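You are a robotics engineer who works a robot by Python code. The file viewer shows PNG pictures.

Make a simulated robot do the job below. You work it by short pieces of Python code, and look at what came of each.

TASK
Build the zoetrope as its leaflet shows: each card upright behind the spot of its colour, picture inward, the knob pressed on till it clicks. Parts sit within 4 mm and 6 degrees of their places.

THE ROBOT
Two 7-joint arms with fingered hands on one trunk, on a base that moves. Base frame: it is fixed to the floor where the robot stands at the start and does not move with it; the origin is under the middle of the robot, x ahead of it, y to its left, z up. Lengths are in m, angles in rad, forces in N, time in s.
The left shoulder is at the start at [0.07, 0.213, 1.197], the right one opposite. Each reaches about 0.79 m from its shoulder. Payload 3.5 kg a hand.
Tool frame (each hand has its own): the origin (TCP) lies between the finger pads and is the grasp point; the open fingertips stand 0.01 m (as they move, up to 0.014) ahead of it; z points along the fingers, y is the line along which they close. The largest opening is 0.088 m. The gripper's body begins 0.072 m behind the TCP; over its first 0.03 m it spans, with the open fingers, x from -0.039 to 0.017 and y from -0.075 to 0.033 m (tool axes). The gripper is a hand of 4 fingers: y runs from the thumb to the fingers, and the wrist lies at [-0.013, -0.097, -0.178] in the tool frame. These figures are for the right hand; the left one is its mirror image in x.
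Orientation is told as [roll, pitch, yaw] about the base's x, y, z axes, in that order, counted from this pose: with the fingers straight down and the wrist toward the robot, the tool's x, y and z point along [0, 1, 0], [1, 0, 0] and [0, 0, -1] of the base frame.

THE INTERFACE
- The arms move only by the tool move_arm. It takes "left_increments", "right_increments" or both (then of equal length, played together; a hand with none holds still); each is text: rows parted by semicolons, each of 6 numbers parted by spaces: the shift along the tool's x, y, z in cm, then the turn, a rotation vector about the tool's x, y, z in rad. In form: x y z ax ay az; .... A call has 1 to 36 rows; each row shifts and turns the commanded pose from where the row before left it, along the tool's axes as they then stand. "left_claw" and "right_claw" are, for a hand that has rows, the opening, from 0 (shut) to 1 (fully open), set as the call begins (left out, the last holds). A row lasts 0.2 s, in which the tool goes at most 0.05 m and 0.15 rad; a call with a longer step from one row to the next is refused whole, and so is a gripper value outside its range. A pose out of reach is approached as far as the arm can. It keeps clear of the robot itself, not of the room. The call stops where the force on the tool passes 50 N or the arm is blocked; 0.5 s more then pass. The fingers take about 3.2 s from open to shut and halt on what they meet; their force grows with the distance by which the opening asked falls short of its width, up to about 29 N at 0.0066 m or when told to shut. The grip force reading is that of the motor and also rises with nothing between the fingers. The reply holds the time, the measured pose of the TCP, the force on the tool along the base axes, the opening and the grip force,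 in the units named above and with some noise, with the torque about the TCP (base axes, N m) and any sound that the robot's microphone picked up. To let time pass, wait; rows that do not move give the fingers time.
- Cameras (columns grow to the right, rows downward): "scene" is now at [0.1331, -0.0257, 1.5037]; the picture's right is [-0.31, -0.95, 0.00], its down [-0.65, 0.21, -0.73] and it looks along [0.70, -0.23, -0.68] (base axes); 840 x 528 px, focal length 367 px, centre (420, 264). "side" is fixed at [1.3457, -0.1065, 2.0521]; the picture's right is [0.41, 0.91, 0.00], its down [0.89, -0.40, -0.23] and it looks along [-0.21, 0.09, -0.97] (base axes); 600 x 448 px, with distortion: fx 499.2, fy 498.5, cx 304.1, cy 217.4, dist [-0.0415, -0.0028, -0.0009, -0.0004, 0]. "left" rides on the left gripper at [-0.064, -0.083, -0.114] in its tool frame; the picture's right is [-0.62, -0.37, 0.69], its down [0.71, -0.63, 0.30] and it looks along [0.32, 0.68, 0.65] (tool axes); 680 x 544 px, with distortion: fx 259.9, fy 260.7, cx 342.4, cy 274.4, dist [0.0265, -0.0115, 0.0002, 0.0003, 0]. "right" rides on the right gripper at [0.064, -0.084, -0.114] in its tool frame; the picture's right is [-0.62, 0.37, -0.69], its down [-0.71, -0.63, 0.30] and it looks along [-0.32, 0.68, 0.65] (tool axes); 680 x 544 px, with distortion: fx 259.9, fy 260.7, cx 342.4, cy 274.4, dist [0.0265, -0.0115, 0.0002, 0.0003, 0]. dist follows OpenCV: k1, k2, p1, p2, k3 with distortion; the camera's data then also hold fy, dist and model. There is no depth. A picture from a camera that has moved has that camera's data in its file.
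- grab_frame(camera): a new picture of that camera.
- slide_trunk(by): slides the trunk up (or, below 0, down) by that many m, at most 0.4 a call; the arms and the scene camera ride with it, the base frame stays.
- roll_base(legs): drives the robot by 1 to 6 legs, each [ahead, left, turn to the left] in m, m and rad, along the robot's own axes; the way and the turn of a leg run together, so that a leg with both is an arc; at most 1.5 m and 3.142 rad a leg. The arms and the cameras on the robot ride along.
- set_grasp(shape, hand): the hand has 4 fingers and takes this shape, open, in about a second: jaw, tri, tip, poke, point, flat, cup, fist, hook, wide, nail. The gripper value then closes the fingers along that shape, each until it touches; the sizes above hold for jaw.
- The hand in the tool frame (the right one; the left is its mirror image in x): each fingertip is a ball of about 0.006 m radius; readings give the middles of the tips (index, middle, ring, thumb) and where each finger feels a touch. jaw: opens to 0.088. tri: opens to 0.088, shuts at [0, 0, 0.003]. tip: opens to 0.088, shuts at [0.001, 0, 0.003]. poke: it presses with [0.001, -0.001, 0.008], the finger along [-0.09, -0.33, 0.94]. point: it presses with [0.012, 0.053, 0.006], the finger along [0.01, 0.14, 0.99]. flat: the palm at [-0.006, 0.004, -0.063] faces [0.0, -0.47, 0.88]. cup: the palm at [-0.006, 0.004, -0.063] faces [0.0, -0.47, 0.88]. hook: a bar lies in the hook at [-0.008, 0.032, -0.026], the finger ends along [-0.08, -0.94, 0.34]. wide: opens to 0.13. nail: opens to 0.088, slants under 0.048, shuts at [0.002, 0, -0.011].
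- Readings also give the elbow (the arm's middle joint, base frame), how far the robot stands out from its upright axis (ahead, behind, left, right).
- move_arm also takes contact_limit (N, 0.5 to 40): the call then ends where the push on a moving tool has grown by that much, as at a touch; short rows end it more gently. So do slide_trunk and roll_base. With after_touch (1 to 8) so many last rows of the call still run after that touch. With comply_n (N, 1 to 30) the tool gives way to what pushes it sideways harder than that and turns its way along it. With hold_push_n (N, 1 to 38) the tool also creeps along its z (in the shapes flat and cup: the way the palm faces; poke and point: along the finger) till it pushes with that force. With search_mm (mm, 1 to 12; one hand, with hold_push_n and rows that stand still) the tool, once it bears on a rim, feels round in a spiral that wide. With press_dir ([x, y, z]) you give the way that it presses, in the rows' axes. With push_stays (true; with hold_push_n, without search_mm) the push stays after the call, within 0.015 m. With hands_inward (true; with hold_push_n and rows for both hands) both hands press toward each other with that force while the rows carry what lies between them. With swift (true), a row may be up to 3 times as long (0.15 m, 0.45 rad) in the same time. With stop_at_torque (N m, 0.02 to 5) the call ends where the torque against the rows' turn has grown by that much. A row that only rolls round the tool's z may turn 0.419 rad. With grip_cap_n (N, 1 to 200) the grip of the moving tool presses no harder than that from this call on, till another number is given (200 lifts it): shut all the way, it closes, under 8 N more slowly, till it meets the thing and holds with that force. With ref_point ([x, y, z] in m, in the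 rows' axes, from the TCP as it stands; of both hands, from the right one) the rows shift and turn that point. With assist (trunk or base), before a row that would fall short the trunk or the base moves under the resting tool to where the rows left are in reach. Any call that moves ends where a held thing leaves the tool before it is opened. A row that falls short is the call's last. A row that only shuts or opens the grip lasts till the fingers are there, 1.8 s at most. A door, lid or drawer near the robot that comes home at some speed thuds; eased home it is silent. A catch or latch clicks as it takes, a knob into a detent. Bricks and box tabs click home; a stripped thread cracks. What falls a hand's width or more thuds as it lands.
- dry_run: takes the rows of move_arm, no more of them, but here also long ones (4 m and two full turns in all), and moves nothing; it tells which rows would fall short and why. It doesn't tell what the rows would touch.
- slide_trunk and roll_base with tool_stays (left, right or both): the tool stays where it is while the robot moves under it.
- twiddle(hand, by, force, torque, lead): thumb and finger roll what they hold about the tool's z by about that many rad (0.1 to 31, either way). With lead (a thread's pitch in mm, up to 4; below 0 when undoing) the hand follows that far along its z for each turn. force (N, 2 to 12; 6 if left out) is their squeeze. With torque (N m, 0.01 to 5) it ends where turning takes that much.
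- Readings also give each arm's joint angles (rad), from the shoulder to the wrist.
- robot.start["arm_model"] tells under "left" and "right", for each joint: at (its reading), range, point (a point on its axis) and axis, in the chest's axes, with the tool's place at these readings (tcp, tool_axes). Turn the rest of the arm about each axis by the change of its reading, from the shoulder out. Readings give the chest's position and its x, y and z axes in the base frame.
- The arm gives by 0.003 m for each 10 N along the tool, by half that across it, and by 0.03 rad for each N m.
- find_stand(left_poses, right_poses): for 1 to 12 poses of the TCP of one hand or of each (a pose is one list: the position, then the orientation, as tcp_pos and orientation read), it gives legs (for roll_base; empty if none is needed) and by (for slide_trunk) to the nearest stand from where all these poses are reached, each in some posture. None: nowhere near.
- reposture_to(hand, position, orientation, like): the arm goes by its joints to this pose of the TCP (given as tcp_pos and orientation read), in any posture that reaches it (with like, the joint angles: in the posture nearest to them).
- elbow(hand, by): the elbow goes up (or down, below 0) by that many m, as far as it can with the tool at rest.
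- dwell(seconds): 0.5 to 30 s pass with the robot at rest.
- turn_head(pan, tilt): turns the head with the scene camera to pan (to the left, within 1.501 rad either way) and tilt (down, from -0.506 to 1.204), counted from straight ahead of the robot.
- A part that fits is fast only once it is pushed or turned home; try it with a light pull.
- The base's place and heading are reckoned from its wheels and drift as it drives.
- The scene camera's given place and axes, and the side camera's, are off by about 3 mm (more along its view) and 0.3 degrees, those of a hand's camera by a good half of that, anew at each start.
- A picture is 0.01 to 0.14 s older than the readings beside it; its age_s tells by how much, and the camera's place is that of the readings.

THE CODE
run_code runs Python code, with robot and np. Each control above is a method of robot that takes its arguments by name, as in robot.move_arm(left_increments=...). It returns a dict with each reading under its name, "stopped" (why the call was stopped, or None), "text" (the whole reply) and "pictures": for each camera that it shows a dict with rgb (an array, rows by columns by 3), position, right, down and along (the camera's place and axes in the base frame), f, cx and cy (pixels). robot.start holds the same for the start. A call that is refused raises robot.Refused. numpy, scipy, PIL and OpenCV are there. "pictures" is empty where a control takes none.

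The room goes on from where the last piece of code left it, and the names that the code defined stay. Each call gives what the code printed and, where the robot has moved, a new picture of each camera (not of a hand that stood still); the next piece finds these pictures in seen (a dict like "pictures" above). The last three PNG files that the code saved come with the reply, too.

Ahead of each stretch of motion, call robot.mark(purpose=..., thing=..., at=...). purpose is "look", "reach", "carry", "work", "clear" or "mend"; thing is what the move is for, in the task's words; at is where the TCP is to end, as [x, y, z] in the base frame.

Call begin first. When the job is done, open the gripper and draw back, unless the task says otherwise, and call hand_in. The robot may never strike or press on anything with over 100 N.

Request:
begin()

```text
The code runs in /workdir/runs/start0.
time_s: 0.0
left_tcp_pos: [0.5392, 0.1556, 1.1974]
left_orientation: [0.002, 0.0, 0.001]
left_force: [0.6, -0.8, -0.6]
left_torque: [-0.01, -0.02, 0.05]
left_finger_gap: 0.0873
left_grasp_force: 0.0
left_shape: jaw
left_fingertips: [[-0.0048, 0.0494, 0.0016], [0.0088, 0.0496, 0.0026], [0.023, 0.0499, 0.0002], [-0.0004, -0.0505, 0.0006]]
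left_joint angles: [2.719, 0.358, 0.702, 1.735, 0.836, -0.36, -0.267]
left_elbow: [0.2077, 0.2976, 1.4446]
right_tcp_pos: [0.4354, -0.3549, 1.1727]
right_orientation: [0.001, 0.002, -0.001]
right_force: [0.2, 0.4, -0.3]
right_torque: [-0.02, 0.01, -0.01]
right_finger_gap: 0.0873
right_grasp_force: 0.0
right_shape: jaw
right_fingertips: [[0.0051, 0.0483, 0.0021], [-0.0094, 0.0495, 0.0035], [-0.0229, 0.05, -0.0002], [-0.0006, -0.05, 0.0009]]
right_joint angles: [2.744, -0.244, -1.072, 2.051, -1.025, -0.295, -0.188]
right_elbow: [0.1996, -0.1671, 1.4627]
trunk travel left (down, up): [-0.76, 0.08]
robot x, y, heading: [0.0019, 0.0003, -0.002]
stands out: [0.604, 0.265, 0.371, 0.41]
chest position: [0.0027, -0.0001, 1.1982]
chest axes: [[1.0, 0.0, -0.0027], [0.0, 1.0, 0.0001], [0.0027, -0.0001, 1.0]]
head pan, tilt: [-0.312, 0.745]
at 0 s; pictures: scene, right, left, side
```

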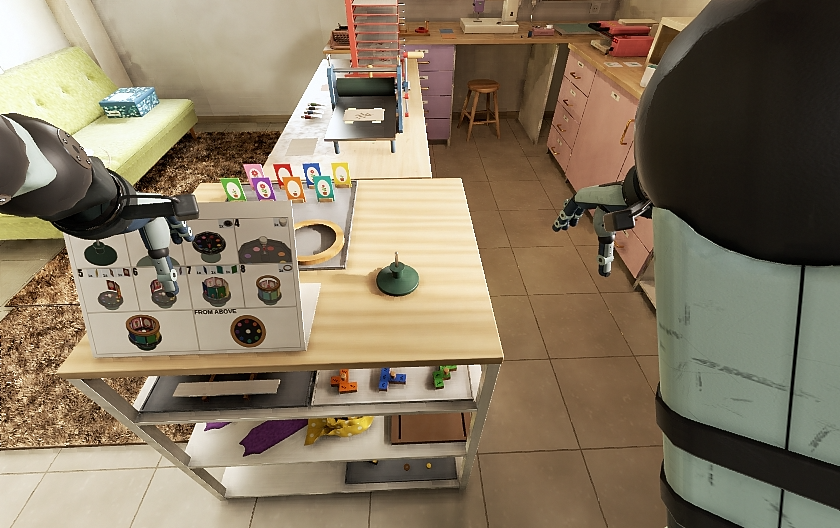

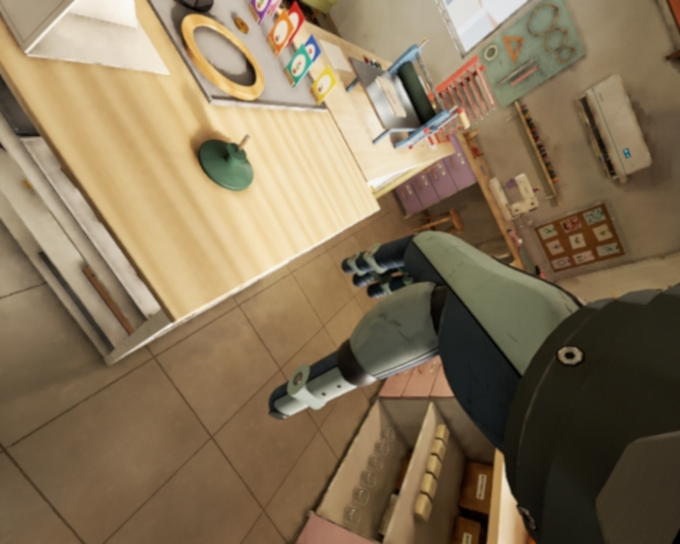

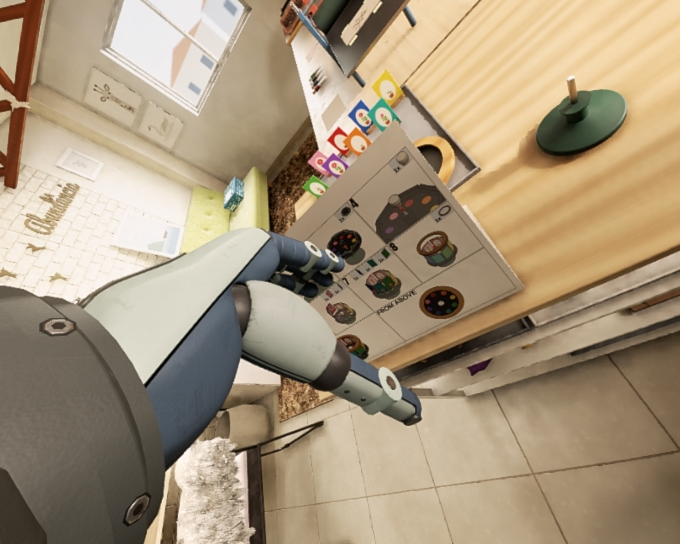

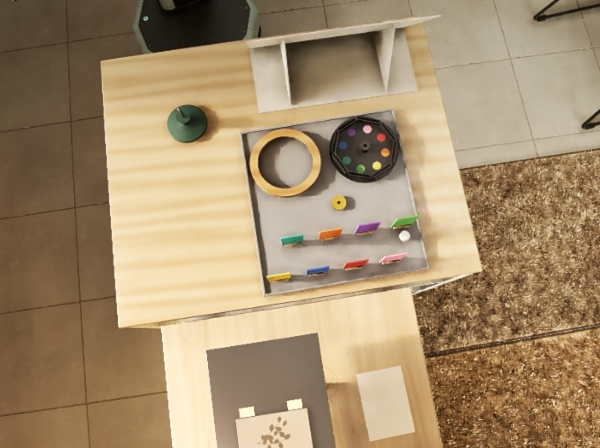

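```python
from PIL import Image
import cv2, json
print(robot.start.keys())
print(robot.start['arm_model'])
P=robot.start['pictures']
for k,v in P.items():
    print(k,{a:(b if a!='rgb' else b.shape) for a,b in v.items()})
def crop(pic,box,s,name):
    im=Image.fromarray(pic['rgb'] if isinstance(pic,dict) else pic).crop(box)
    im=im.resize((int(im.width*s),int(im.height*s)),Image.LANCZOS); im.save(name); return im
crop(P['scene'],(60,150,440,370),4,'a.png')
crop(P['left'],(290,60,540,380),4,'b.png')
crop(P['side'],(150,80,450,310),5,'c.png')
```

```text
dict_keys(['stopped', 'text', 'time_s', 'left_tcp_pos', 'left_orientation', 'left_force', 'left_torque', 'left_finger_gap', 'left_grasp_force', 'left_shape', 'left_fingertips', 'left_joint angles', 'left_elbow', 'right_tcp_pos', 'right_orientation', 'right_force', 'right_torque', 'right_finger_gap', 'right_grasp_force', 'right_shape', 'right_fingertips', 'right_joint angles', 'right_elbow', 'trunk travel left (down, up)', 'robot x, y, heading', 'stands out', 'chest position', 'chest axes', 'head pan, tilt', 'pictures', 'arm_model'])
{'left': {'at': [2.71905, 0.35814, 0.70162, 1.73521, 0.83636, -0.35919, -0.26704], 'range': [[-1.15192, 2.96706], [-0.40143, 2.56563], [-2.56563, 2.56563], [0.03491, 2.51327], [-1.46608, 1.46608], [-2.00713, 2.00713], [-3.00197, 3.00197]], 'point': [[0.0668, 0.1456, 0.0003], [0.0668, 0.2131, 0.0003], [0.1006, 0.2441, 0.076], [0.2023, 0.299, 0.2496], [0.3757, 0.1613, 0.2196], [0.4362, 0.168, 0.1806], [0.4695, 0.168, 0.1368]], 'axis': [[0.0, -1.0, 0.0001], [-0.9131, 0.0001, 0.4077], [-0.3818, -0.3506, -0.8552], [0.4802, 0.7153, -0.5077], [0.5059, 0.2469, 0.8265], [0.21, -0.9646, 0.1596], [-0.6054, -0.0001, 0.7959]], 'slides': [False, False, False, False, False, False, False], 'tcp': [0.5339, 0.1554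, 0.0032], 'tool_axes': [[0.0, 1.0, 0.0001], [1.0, 0.0, 0.0045], [0.0045, 0.0001, -1.0]]}, 'right': {'at': [2.74401, -0.24365, -1.07216, 2.05059, -1.02416, -0.29444, -0.1885], 'range': [[-1.15192, 2.96706], [-0.40143, 2.56563], [-2.56563, 2.56563], [0.03491, 2.51327], [-1.46608, 1.46608], [-2.00713, 2.00713], [-3.00197, 3.00197]], 'point': [[0.0668, -0.1452, 0.0004], [0.0668, -0.2127, 0.0004], [0.0999, -0.1913, 0.0797], [0.1921, -0.1661, 0.265], [0.2733, -0.3636, 0.1989], [0.3316, -0.3675, 0.1563], [0.3649, -0.3675, 0.1125]], 'axis': [[0.0, -1.0, 0.0001], [0.9231, -0.0001, -0.3847], [0.3733, 0.2414, 0.8958], [0.7662, 0.4641, -0.4444], [-0.5726, 0.1792, -0.8], [-0.1492, -0.9823, -0.1133], [0.6053, -0.0001, -0.796]], 'slides': [False, False, False, False, False, False, False], 'tcp': [0.4292, -0.3549, -0.0212], 'tool_axes': [[0.0, 1.0, -0.0001], [1.0, 0.0, 0.0043], [0.0043, -0.0001, -1.0]]}}
scene {'position': array([ 0.1331, -0.0257,  1.5037]), 'right': array([-3.067e-01, -9.518e-01,  7.000e-04]), 'down': array([-0.6477,  0.2082, -0.7329]), 'along': array([ 0.6975, -0.2252, -0.6803]), 'f': 366.9, 'cx': 420.0, 'cy': 264.0, 'age_s': 0.038, 'rgb': (528, 840, 3)}
right {'position': array([ 0.3524, -0.2913,  1.2878]), 'right': array([ 0.3684, -0.6202,  0.6925]), 'down': array([-0.6303, -0.7143, -0.3043]), 'along': array([ 0.6834, -0.3244, -0.6541]), 'f': 259.9, 'cx': 342.4, 'cy': 274.4, 'fy': 260.7, 'dist': array([ 0.0265, -0.0115,  0.0002,  0.0003,  0.    ]), 'model': 'radial', 'age_s': 0.036, 'rgb': (544, 680, 3)}
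left {'position': array([0.4564, 0.0894, 1.3119]), 'right': array([-0.3679, -0.6204, -0.6927]), 'down': array([-0.6313,  0.7136, -0.3038]), 'along': array([ 0.6828,  0.3255, -0.6541]), 'f': 259.9, 'cx': 342.4, 'cy': 274.4, 'fy': 260.7, 'dist': array([ 0.0265, -0.0115,  0.0002,  0.0003,  0.    ]), 'model': 'radial', 'age_s': 0.034, 'rgb': (544, 680, 3)}
side {'position': array([ 1.3457, -0.1065,  2.0521]), 'right': array([0.411 , 0.9116, 0.    ]), 'down': array([ 0.8879, -0.4003, -0.2265]), 'along': array([-0.2065,  0.0931, -0.974 ]), 'f': 499.2, 'cx': 304.1, 'cy': 217.4, 'fy': 498.5, 'dist': array([-0.0415, -0.0028, -0.0009, -0.0004,  0.    ]), 'model': 'radial', 'age_s': 0.03, 'rgb': (448, 600, 3)}
at 0 s; pictures: a.png, b.png, c.png
```

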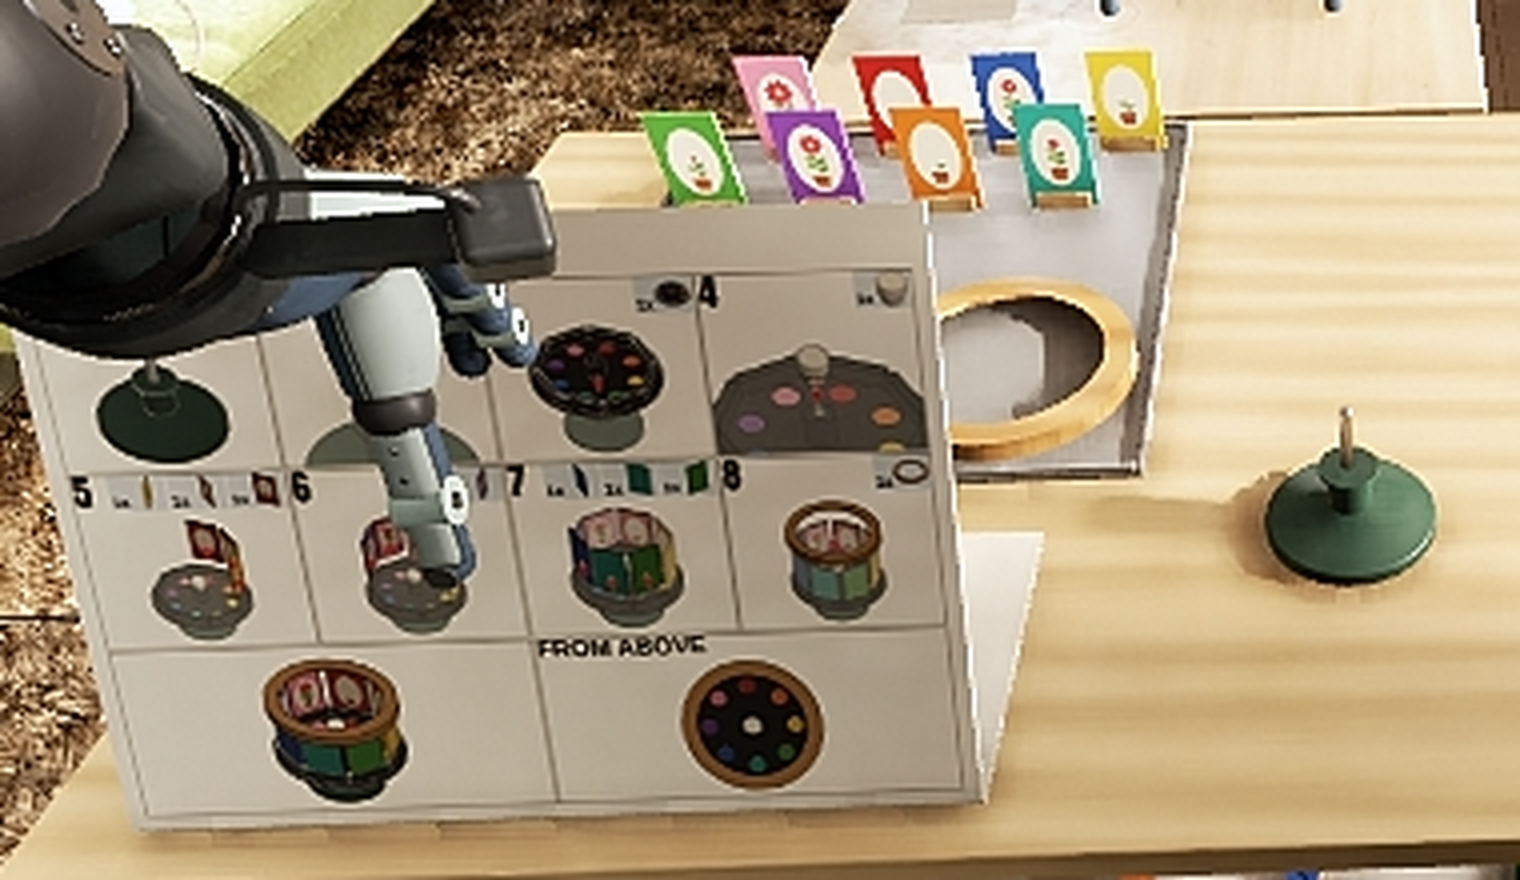

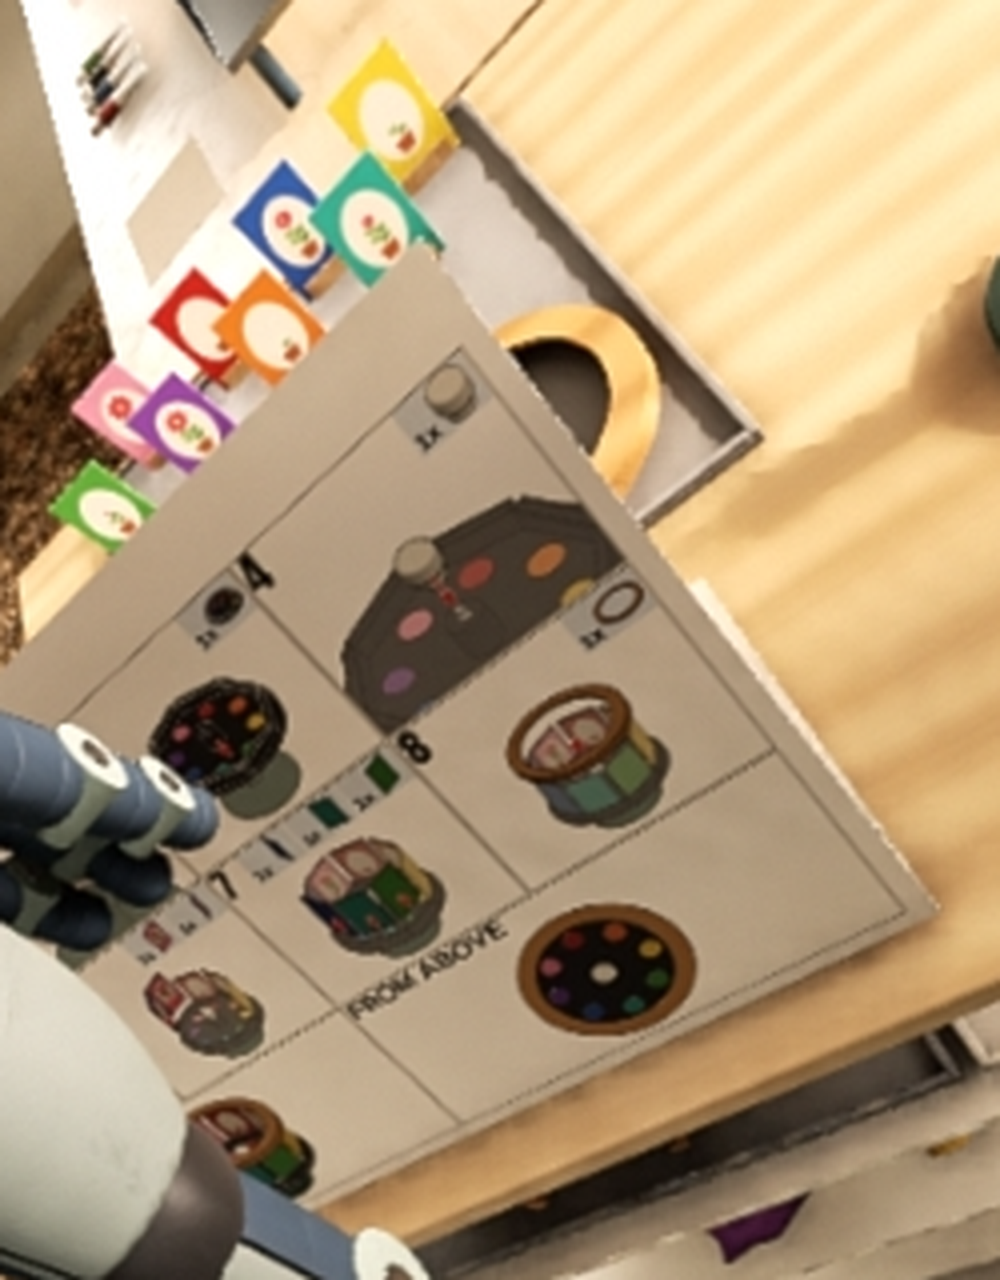

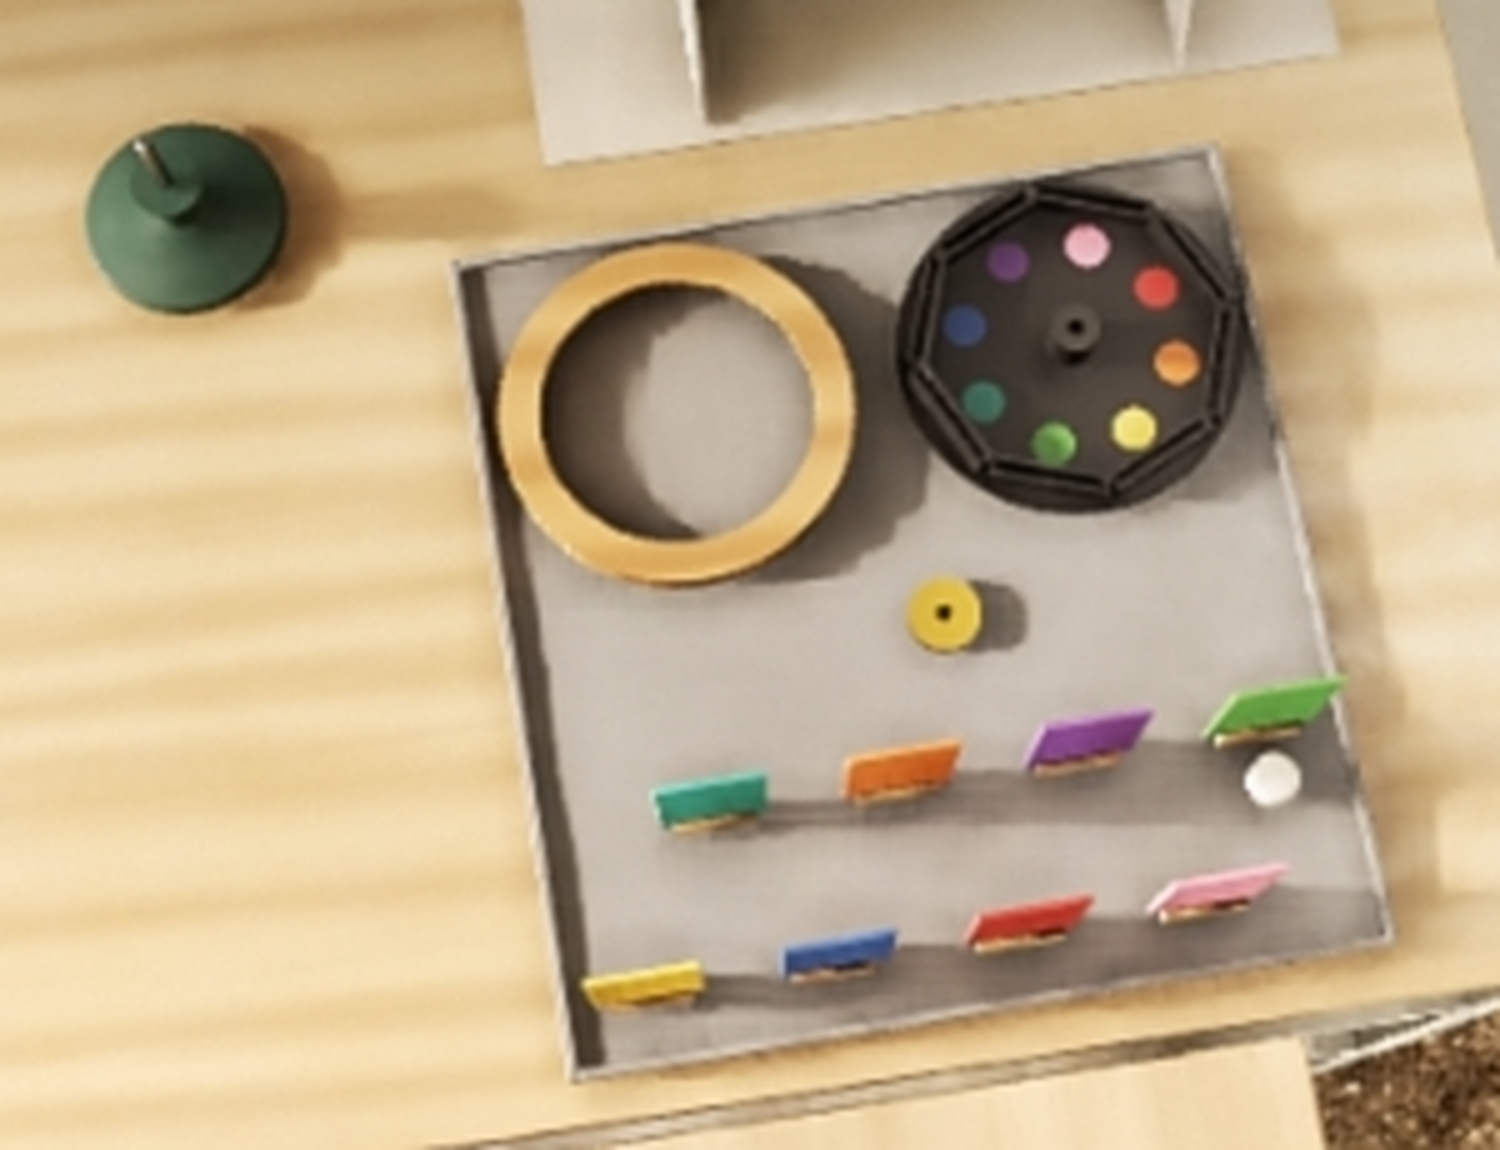

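```python
from scipy.spatial.transform import Rotation as Rot
from scipy.optimize import least_squares
np.set_printoptions(precision=4,suppress=True,linewidth=160)
def grab(cam,n=6):
    acc=None
    for i in range(n):
        p=robot.grab_frame(camera=cam)['pictures'][cam]
        acc=p['rgb'].astype(float) if acc is None else acc+p['rgb']
    p=dict(p); p['rgb']=(acc/n+.5).astype(np.uint8); return p
def Kd(c):
    K=np.array([[c['f'],0,c['cx']],[0,c.get('fy',c['f']),c['cy']],[0,0,1.]])
    return K,np.array(c.get('dist',np.zeros(5)),float)
def Rc(c):
    R=np.array([c['right'],c['down'],c['along']],float)
    U,_,V=np.linalg.svd(R); return U@V
def ray(c,uv):
    K,d=Kd(c)
    n=cv2.undistortPoints(np.array([[uv]],float),K,d)[0,0]
    v=Rc(c).T@np.array([n[0],n[1],1.]); return np.array(c['position'],float),v/np.linalg.norm(v)
def proj(c,X):
    X=np.atleast_2d(np.array(X,float)); K,d=Kd(c)
    Y=(X-c['position'])@Rc(c).T
    uv=cv2.projectPoints(Y,np.zeros(3),np.zeros(3),K,d)[0][:,0]
    return uv
def onz(c,uv,z):
    o,v=ray(c,uv); return o+v*(z-o[2])/v[2]
def tri(obs):
    A=np.zeros((3,3));b=np.zeros(3)
    for c,uv in obs:
        o,v=ray(c,uv); M=np.eye(3)-np.outer(v,v); A+=M;b+=M@o
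    X=np.linalg.solve(A,b)
    return X,[np.round(proj(c,X)[0]-uv,1) for c,uv in obs]
S0={k:grab(k) for k in ['scene','side','left','right']}
print(robot.grab_frame(camera='side')['text'])
sc,sd,le,ri=[S0[k] for k in ['scene','side','left','right']]
print('pin top',tri([(sc,(60+1346/4,150+410/4)),(sd,(150+140/5,80+146/5)),(le,(571,78)),(ri,(247,136))]))
print('table corner',tri([(sc,(503,357)),(sd,(101,61)),(ri,(174,320))]))
print('table corner2',tri([(sc,(462,178)),(sd,(118,327)),(ri,(380,209))]))
print('yellow top R',tri([(sc,(60+1151/4,150+51/4)),(sd,(150+585/5,80+982/5)),(le,(290+385/4,60+38/4))]))
print('green top L',tri([(sc,(60+640/4,150+113/4)),(sd,(150+1342/5,80+680/5)),(le,(290+50/4,60+510/4))]))
print('leaflet top R',tri([(sc,(60+925/4,150+201/4)),(sd,(246,42)),(le,(290+425/4,60+243/4))]))
print('tray corner',tri([(sc,(60+1143/4,150+470/4)),(sd,(150+455/5,80+263/5)),(le,(290+757/4,60+432/4))]))
crop(sc,(60,150,440,370),4,'a.png')
crop(ri,(150,0,360,200),6,'b.png')
crop(sd,(230,100,440,305),7,'c.png')
```

```text
taken
pin top (array([ 0.7467, -0.1676,  0.9548]), [array([-0.1,  0.6]), array([-0.4, -0.1]), array([-1.1,  0.2]), array([ 0.4, -0.1])])
table corner (array([ 0.4777, -0.3113,  0.8609]), [array([-1. ,  0.2]), array([-0.3, -0.2]), array([1. , 0.7])])
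table corner2 (array([ 1.1544, -0.5027,  0.8622]), [array([-1. ,  1.1]), array([-1.4,  0.2]), array([ 0.8, -0.3])])
yellow top R (array([ 1.2012, -0.1327,  0.9565]), [array([-0.4,  0.6]), array([-0.8,  0.3]), array([-0.5, -0.5])])
green top L (array([1.2168, 0.2357, 0.9569]), [array([0.4, 1.1]), array([ 0.3, -0.1]), array([-0.7, -0.7])])
leaflet top R (array([0.7559, 0.0242, 1.1253]), [array([0.1, 1.4]), array([-1. ,  0.2]), array([-2.7, -0.4])])
tray corner (array([ 0.8272, -0.0517,  0.8697]), [array([-0.8,  0.4]), array([-1.3,  0.3]), array([-0.8,  0.2])])
at 0 s; pictures: a.png, b.png, c.png
```

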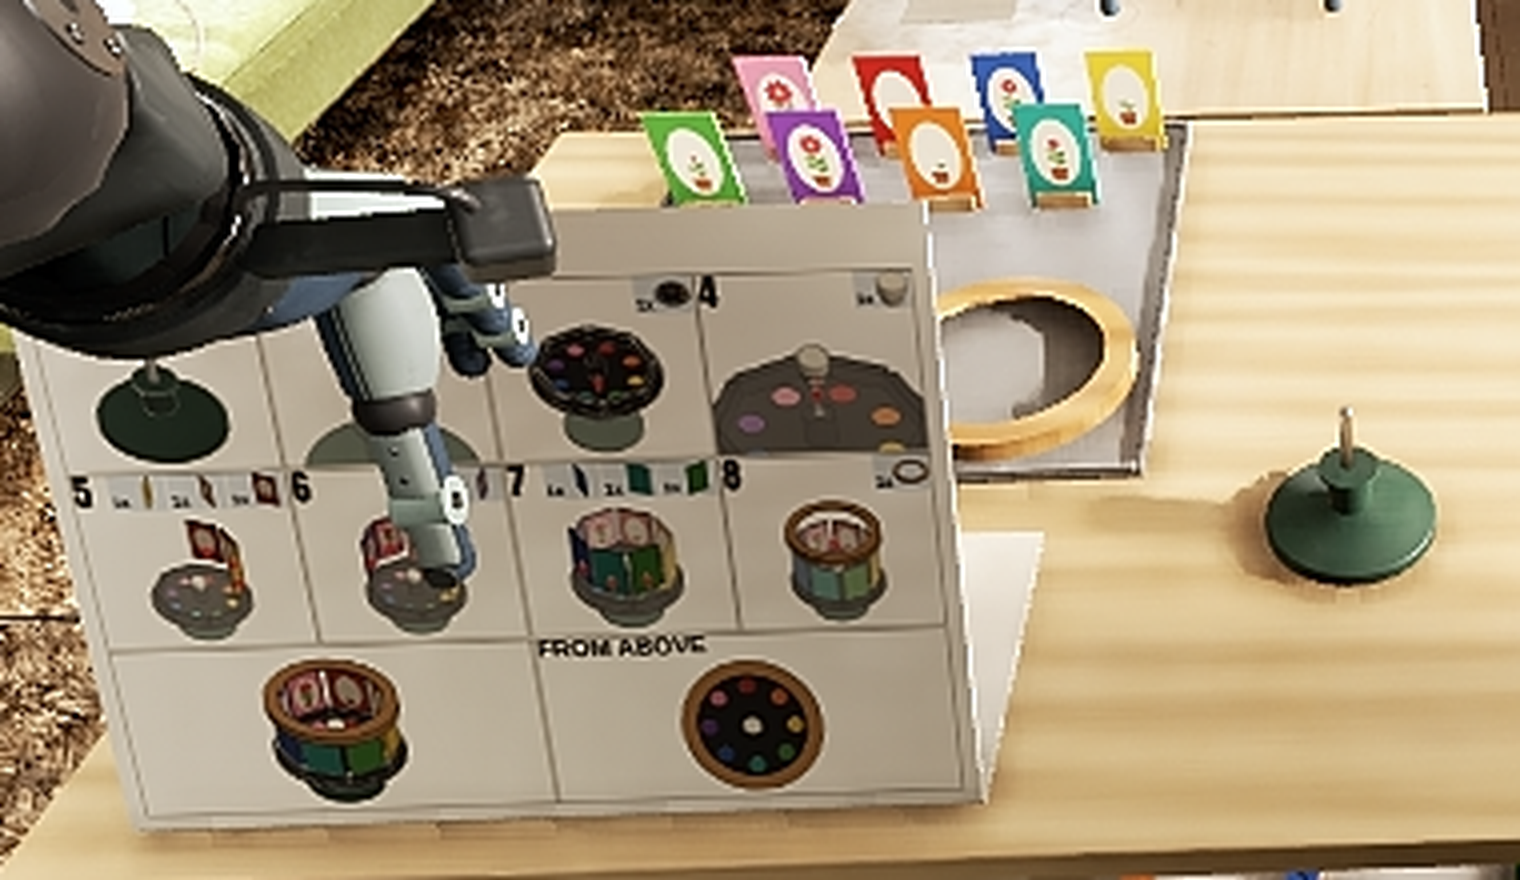

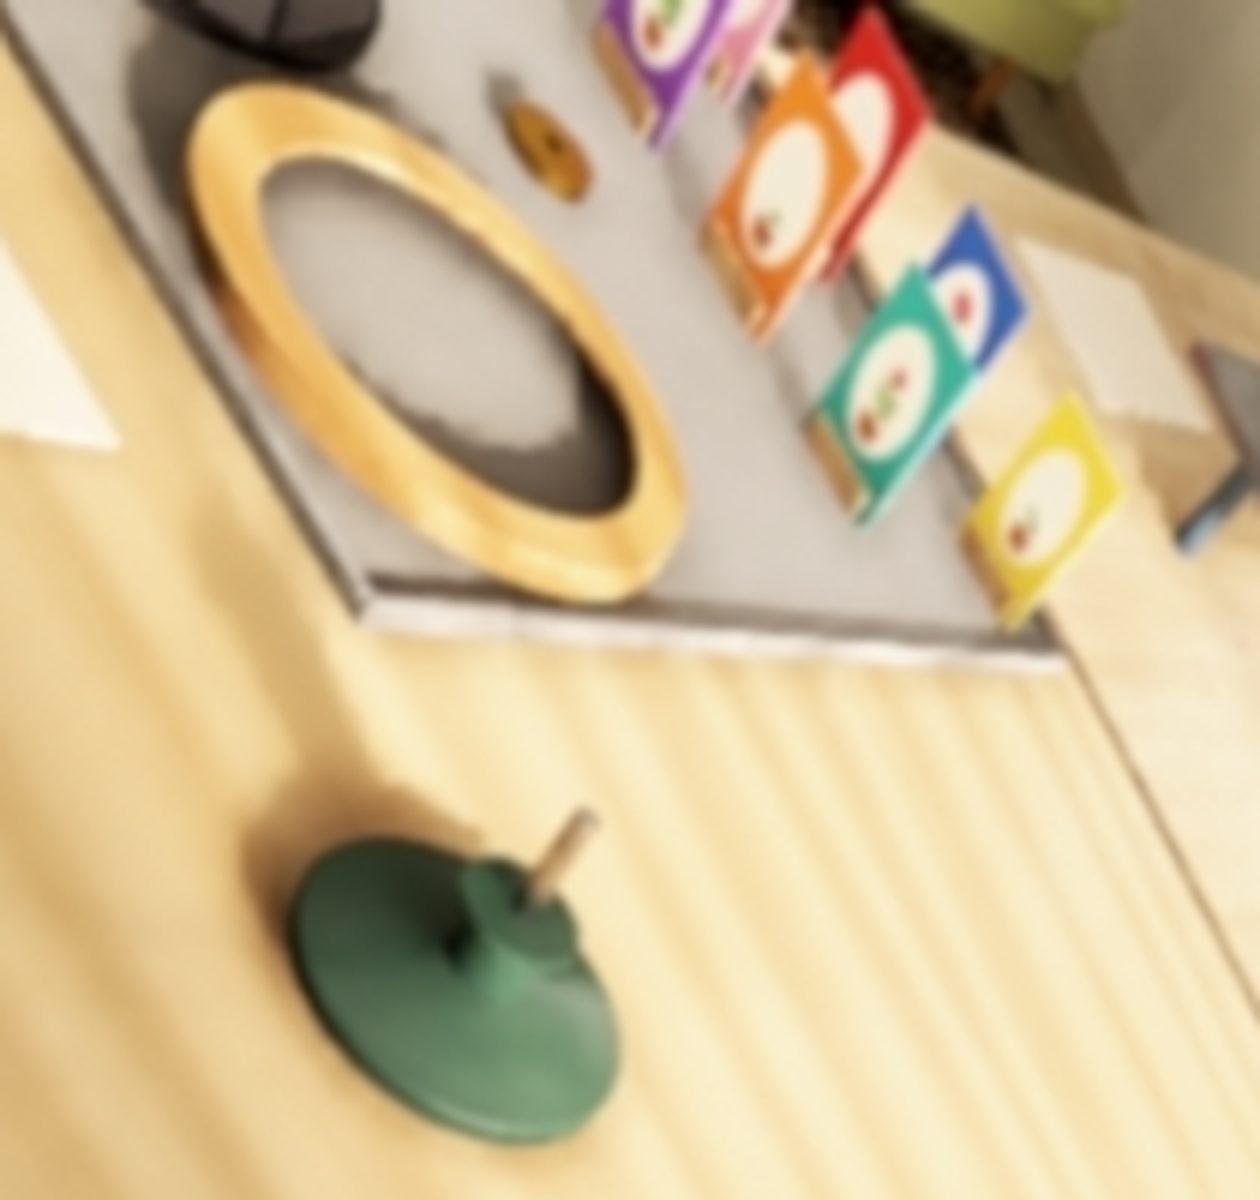

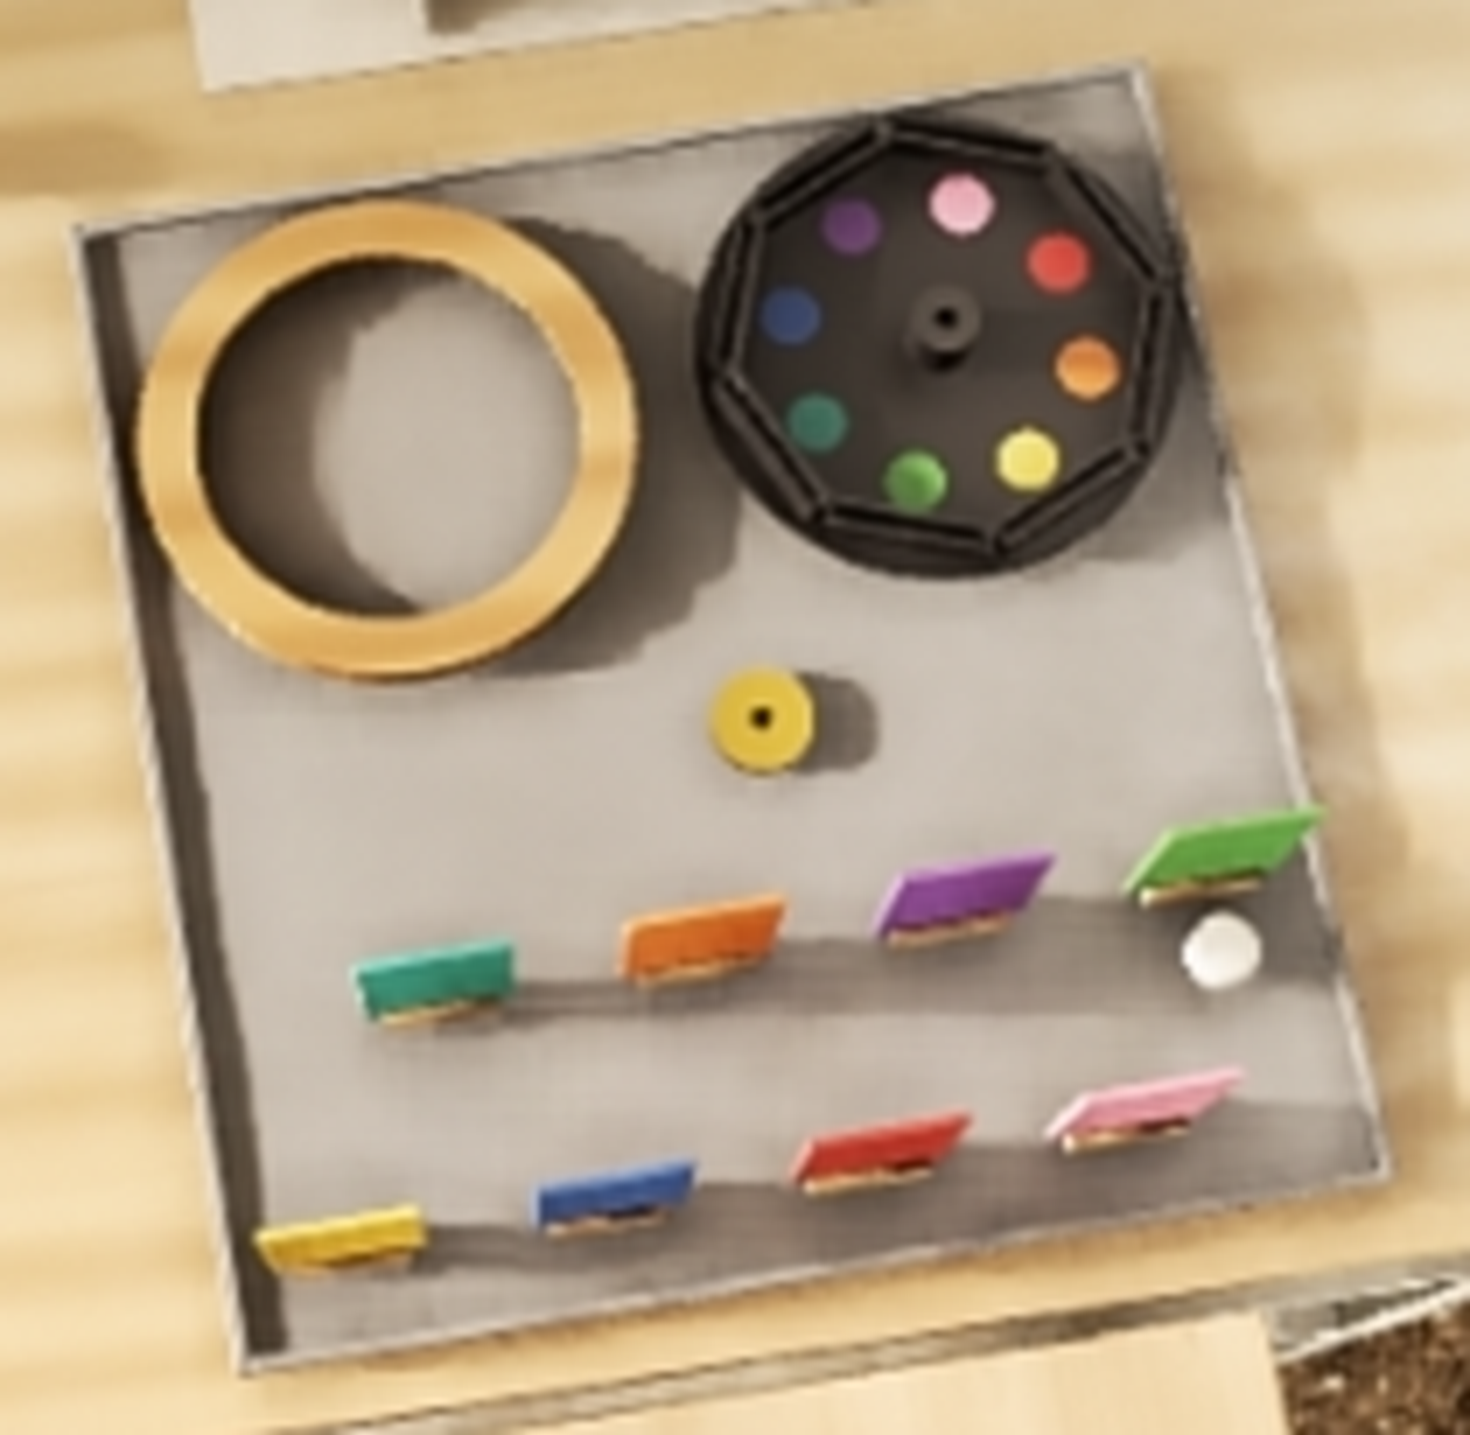

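```python
ZT=0.861
c0=onz(sd,(101,61),ZT);c1=onz(sd,(118,327),ZT);c2=onz(sd,(482,271),ZT)
print(c0,c1,c2,onz(sc,(56,373),ZT),onz(sc,(503,357),ZT))
TH=np.arctan2(*(c1-c0)[[1,0]]);print(TH,np.arctan2(*(c2-c1)[[1,0]])-np.pi/2)
T0=np.array([0.4777,-0.3113,0]);TH=-0.275
RT=Rot.from_euler('z',TH).as_matrix()
def toT(X): return (np.array(X,float)-T0)@RT
def frT(U): return np.array(U,float)@RT.T+T0
def px(x,y): return (230+(x+.5)/7-.5,100+(y+.5)/7-.5)
for n,p,z in [('spacer',(762,717),.875),('disc hub',(946,317),.895),('ring',(388,434),.885),('knob',(1222,947),.885),
 ('teal',(433,953),.956),('orange',(705,910),.956),('purple',(977,867),.956),('green',(1250,822),.956),('yellow',(338,1222),.956),('blue',(615,1176),.956),('red',(892,1128),.956),('pink',(1163,1083),.956),
 ('tray',(78,230),.872),('tray',(1140,65),.872),('tray',(1388,1172),.872),('tray',(243,1368),.872)]:
    X=onz(sd,px(*p),z);print(n,X,toT(X))
print('pin',toT([0.7467,-0.1676,0.9548]),'robot',toT([0,0,0]),'corners',toT(c1),toT(c2))
print('leaflet top',toT([0.7559,0.0242,1.1253]),toT(onz(sd,(441,16),1.125)),'foot',toT(onz(sc,(306,350),ZT)),toT(onz(sc,(95,357),ZT)),toT(onz(sd,(259,113),ZT)),toT(onz(sd,(417,90),ZT)))
X,e=tri([(sc,(431,176)),(sd,(161,328))]);print('table2',toT(X),e,toT(onz(sd,(411,288),X[2])))
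for z in(.15,.25,.35): print('base',z,[onz(sd,p,z)[:2] for p in [(134,27),(145,53),(259,15),(256,35)]])
def ortho(c,z,u0,u1,v0,v1,res):
    us=np.arange(u1,u0,-res);vs=np.arange(v1,v0,-res)
    V,U=np.meshgrid(vs,us)
    X=frT(np.stack([U.ravel(),V.ravel(),np.full(U.size,z)],1))
    uv=proj(c,X).astype(np.float32).reshape(U.shape+(2,))
    return cv2.remap(c['rgb'],uv[...,0],uv[...,1],cv2.INTER_CUBIC)
Image.fromarray(ortho(sd,ZT,-.3,1.0,-.3,1.2,.0012)).save('a.png')
Image.fromarray(np.hstack([ortho(sd,0,-1,2.0,-1.3,2,.004),ortho(sc,0,-.4,2.6,-1.3,2,.004)])).save('b.png')
crop(sd,(110,0,290,70),6,'c.png')
```

```text
[ 0.4787 -0.3109  0.861 ] [ 1.155  -0.4999  0.861 ] [1.39   0.3429 0.861 ] [0.7119 0.5328 0.861 ] [ 0.4774 -0.3135  0.861 ]
-0.27250286764787685 -0.27191011486407657
spacer [1.0954 0.0982 0.875 ] [0.4833 0.5618 0.875 ]
disc hub [0.9942 0.216  0.895 ] [0.3539 0.6477 0.895 ]
ring [0.9499 0.0203 0.885 ] [0.3644 0.4474 0.885 ]
knob [1.2354 0.205  0.885 ] [0.5891 0.7027 0.885 ]
teal [ 1.1401 -0.0449  0.956 ] [0.5651 0.4363 0.956 ]
orange [1.163  0.0403 0.956 ] [0.5641 0.5244 0.956 ]
purple [1.1862 0.1259 0.956 ] [0.5631 0.6132 0.956 ]
green [1.2091 0.2129 0.956 ] [0.5616 0.7032 0.956 ]
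yellow [ 1.2065 -0.107   0.956 ] [0.646  0.3945 0.956 ]
blue [ 1.2291 -0.0217  0.956 ] [0.6445 0.4828 0.956 ]
red [1.2512 0.0645 0.956 ] [0.6424 0.5717 0.956 ]
pink [1.2737 0.1491 0.956 ] [0.6411 0.6593 0.956 ]
tray [ 0.828  -0.0491  0.872 ] [0.266  0.3475 0.872 ]
tray [0.9278 0.3305 0.872 ] [0.2589 0.7399 0.872 ]
tray [1.3273 0.2249 0.872 ] [0.6721 0.7468 0.872 ]
tray [ 1.2278 -0.1558  0.872 ] [0.6796 0.3534 0.872 ]
pin [0.2199 0.2113 0.9548] robot [-0.5443  0.1699  0.    ] corners [0.7031 0.0024 0.861 ] [0.7004 0.8773 0.861 ]
leaflet top [0.1766 0.3984 1.1253] [0.1743 0.818  1.125 ] foot [0.0315 0.3991 0.861 ] [0.0302 0.822  0.861 ] [0.2148 0.3997 0.861 ] [0.2107 0.8168 0.861 ]
table2 [0.7201 0.1029 0.8662] [array([-0.4,  0.1]), array([-0.6,  0.1])] [0.7146 0.6986 0.8662]
base 0.15 [array([-0.1355, -0.2487]), array([ 0.0048, -0.2477]), array([0.0367, 0.2686]), array([0.1225, 0.2182])]
base 0.25 [array([-0.0576, -0.2412]), array([ 0.0753, -0.2403]), array([0.1056, 0.2488]), array([0.1868, 0.2011])]
base 0.35 [array([ 0.0203, -0.2337]), array([ 0.1458, -0.2329]), array([0.1744, 0.2291]), array([0.2511, 0.1841])]
at 0 s; pictures: a.png, b.png, c.png
```

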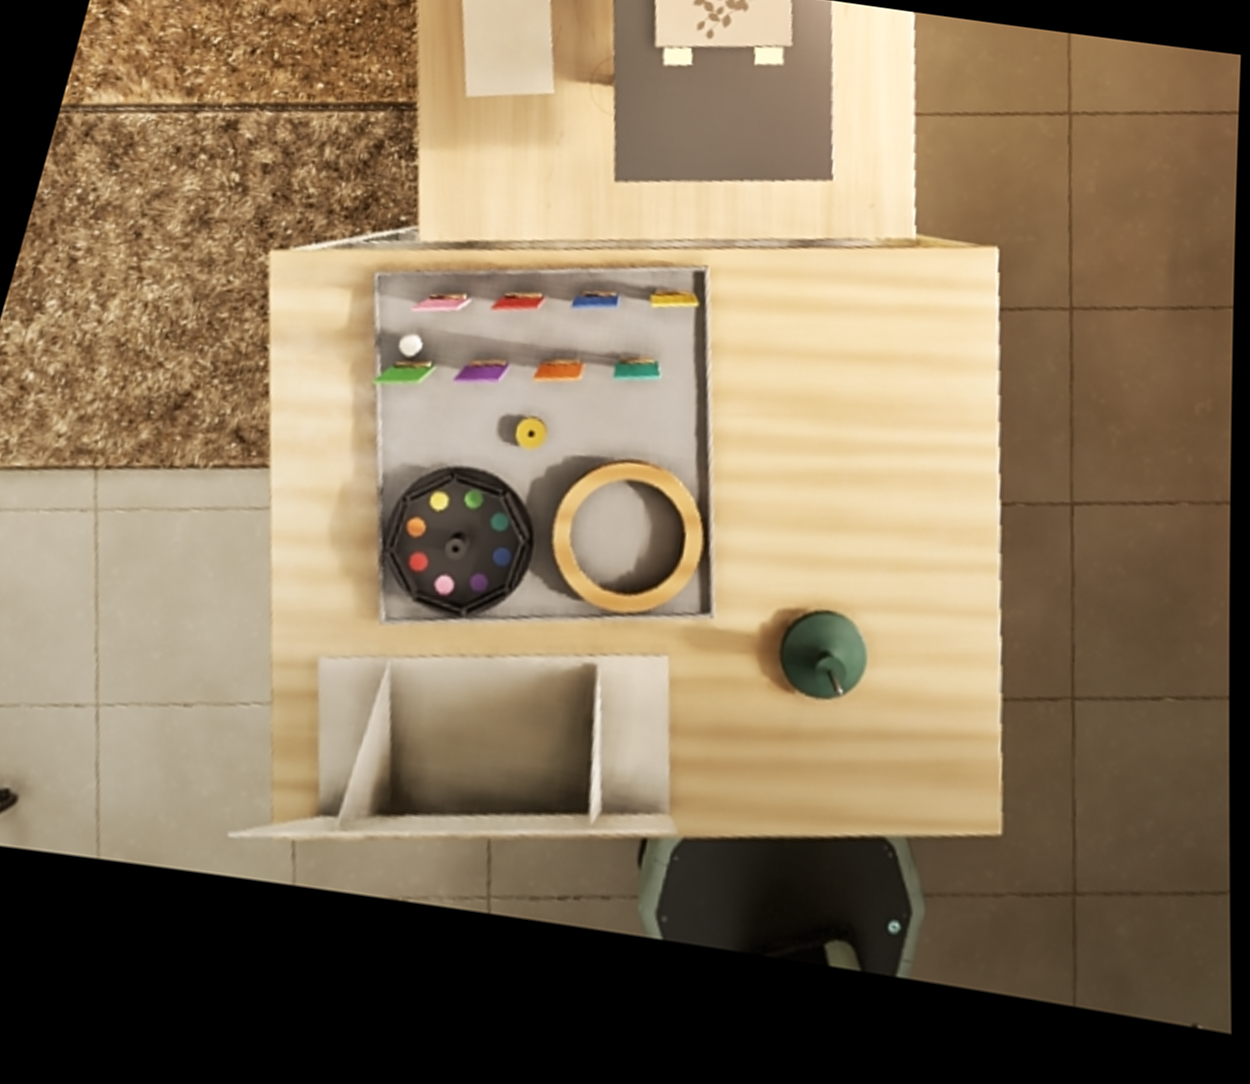

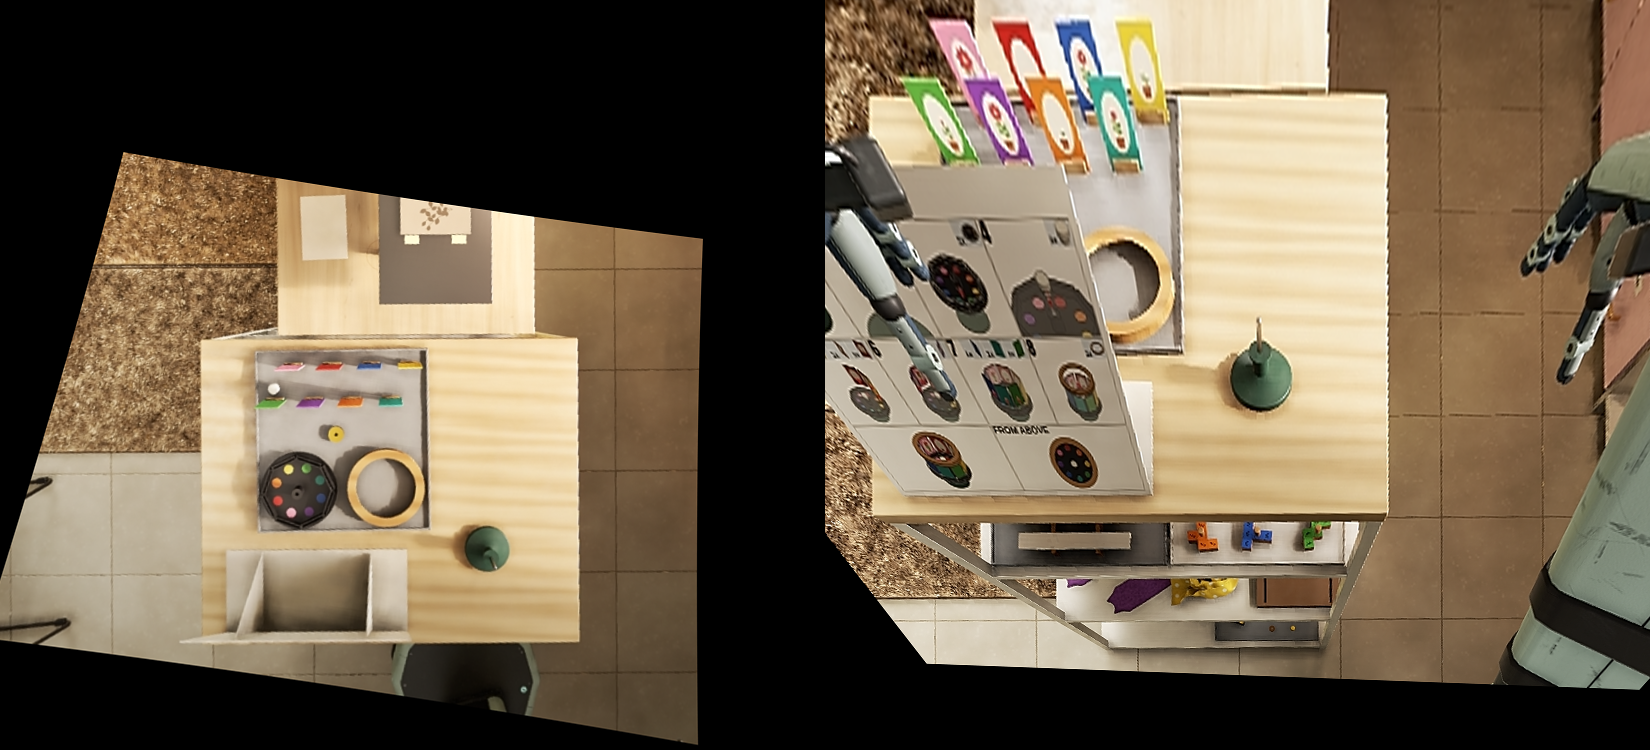

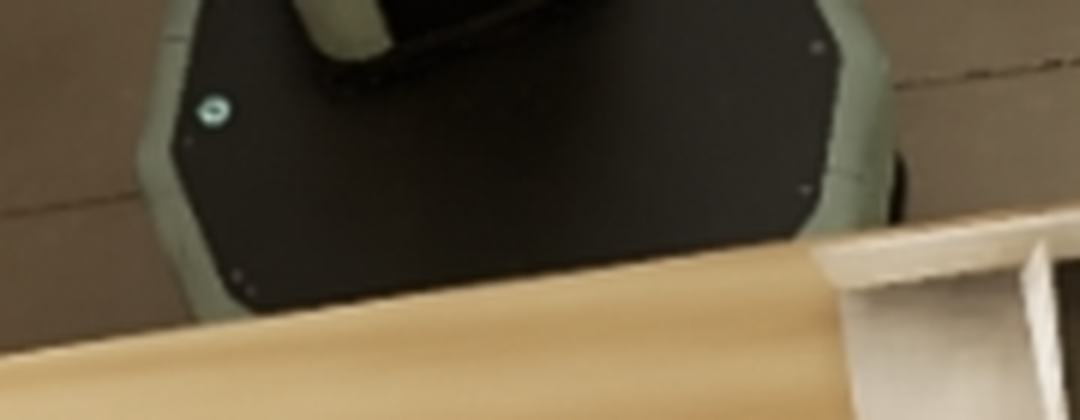

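```python
import time
AM=robot.start['arm_model']
def rodr(a,t):
    K=np.array([[0,-a[2],a[1]],[a[2],0,-a[0]],[-a[1],a[0],0]]); return np.eye(3)+np.sin(t)*K+(1-np.cos(t))*K@K
MD={}
for h in AM:
    m=AM[h]; ax=np.array(m['axis']); ax/=np.linalg.norm(ax,axis=1)[:,None]
    U,_,V=np.linalg.svd(np.array(m['tool_axes']).T)
    MD[h]=dict(at=np.array(m['at']),ax=ax,pt=np.array(m['point']),tcp=np.array(m['tcp']),R=U@V,rng=np.array(m['range']))
def fk(h,q):
    m=MD[h];R=np.eye(3);t=np.zeros(3);pts=[];axs=[]
    for i in range(7):
        p=R@m['pt'][i]+t;a=R@m['ax'][i];pts.append(p);axs.append(a)
        Ri=rodr(a,q[i]-m['at'][i]);R=Ri@R;t=Ri@(t-p)+p
    return R@m['tcp']+t,R@m['R'],np.array(pts),np.array(axs)
for h in MD:
    p,R,pts,axs=fk(h,np.zeros(7));print(h,p);print(R);print(np.hstack([pts,axs]))
for n,p in [('FR leg foot',(463,492)),('FL leg foot',(222,499))]: print(n,toT(onz(sc,p,0)))
crop(sc,(40,340,520,528),3,'a.png')
crop(ri,(0,100,500,400),3,'b.png')
crop(le,(0,150,680,544),2.2,'c.png')
```

```text
left [ 0.0393  0.2003 -0.789 ]
[[ 0.      0.8002 -0.5997]
 [ 1.     -0.0001 -0.    ]
 [-0.0001 -0.5997 -0.8002]]
[[ 0.0668  0.1456  0.0003  0.     -1.      0.0001]
 [ 0.0668  0.2131  0.0003  1.      0.0001  0.0026]
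 [ 0.067   0.2131 -0.0882 -0.0027  0.0001  1.    ]
 [ 0.0386  0.213  -0.2948  0.      1.     -0.0001]
 [ 0.0682  0.213  -0.5163  1.     -0.0001  0.0027]
 [ 0.0684  0.213  -0.5886 -0.0001 -1.      0.0001]
 [ 0.0685  0.213  -0.6436 -0.0027  0.0001  1.    ]]
right [ 0.0393 -0.2001 -0.789 ]
[[ 0.0001  0.8003 -0.5996]
 [ 1.     -0.0001  0.    ]
 [-0.     -0.5996 -0.8003]]
[[ 0.0668 -0.1452  0.0004  0.     -1.      0.0001]
 [ 0.0668 -0.2127  0.0004 -1.     -0.0001 -0.0027]
 [ 0.067  -0.2127 -0.0881  0.0028 -0.     -1.    ]
 [ 0.0386 -0.2127 -0.2947  0.0001  1.     -0.    ]
 [ 0.0683 -0.2128 -0.5163 -1.      0.     -0.0028]
 [ 0.0685 -0.2127 -0.5886 -0.0001 -1.      0.0001]
 [ 0.0686 -0.2127 -0.6436  0.0028 -0.     -1.    ]]
FR leg foot [-0.0046  0.0101  0.    ]
FL leg foot [0.0049 0.8711 0.    ]
at 0 s; pictures: a.png, b.png, c.png
```

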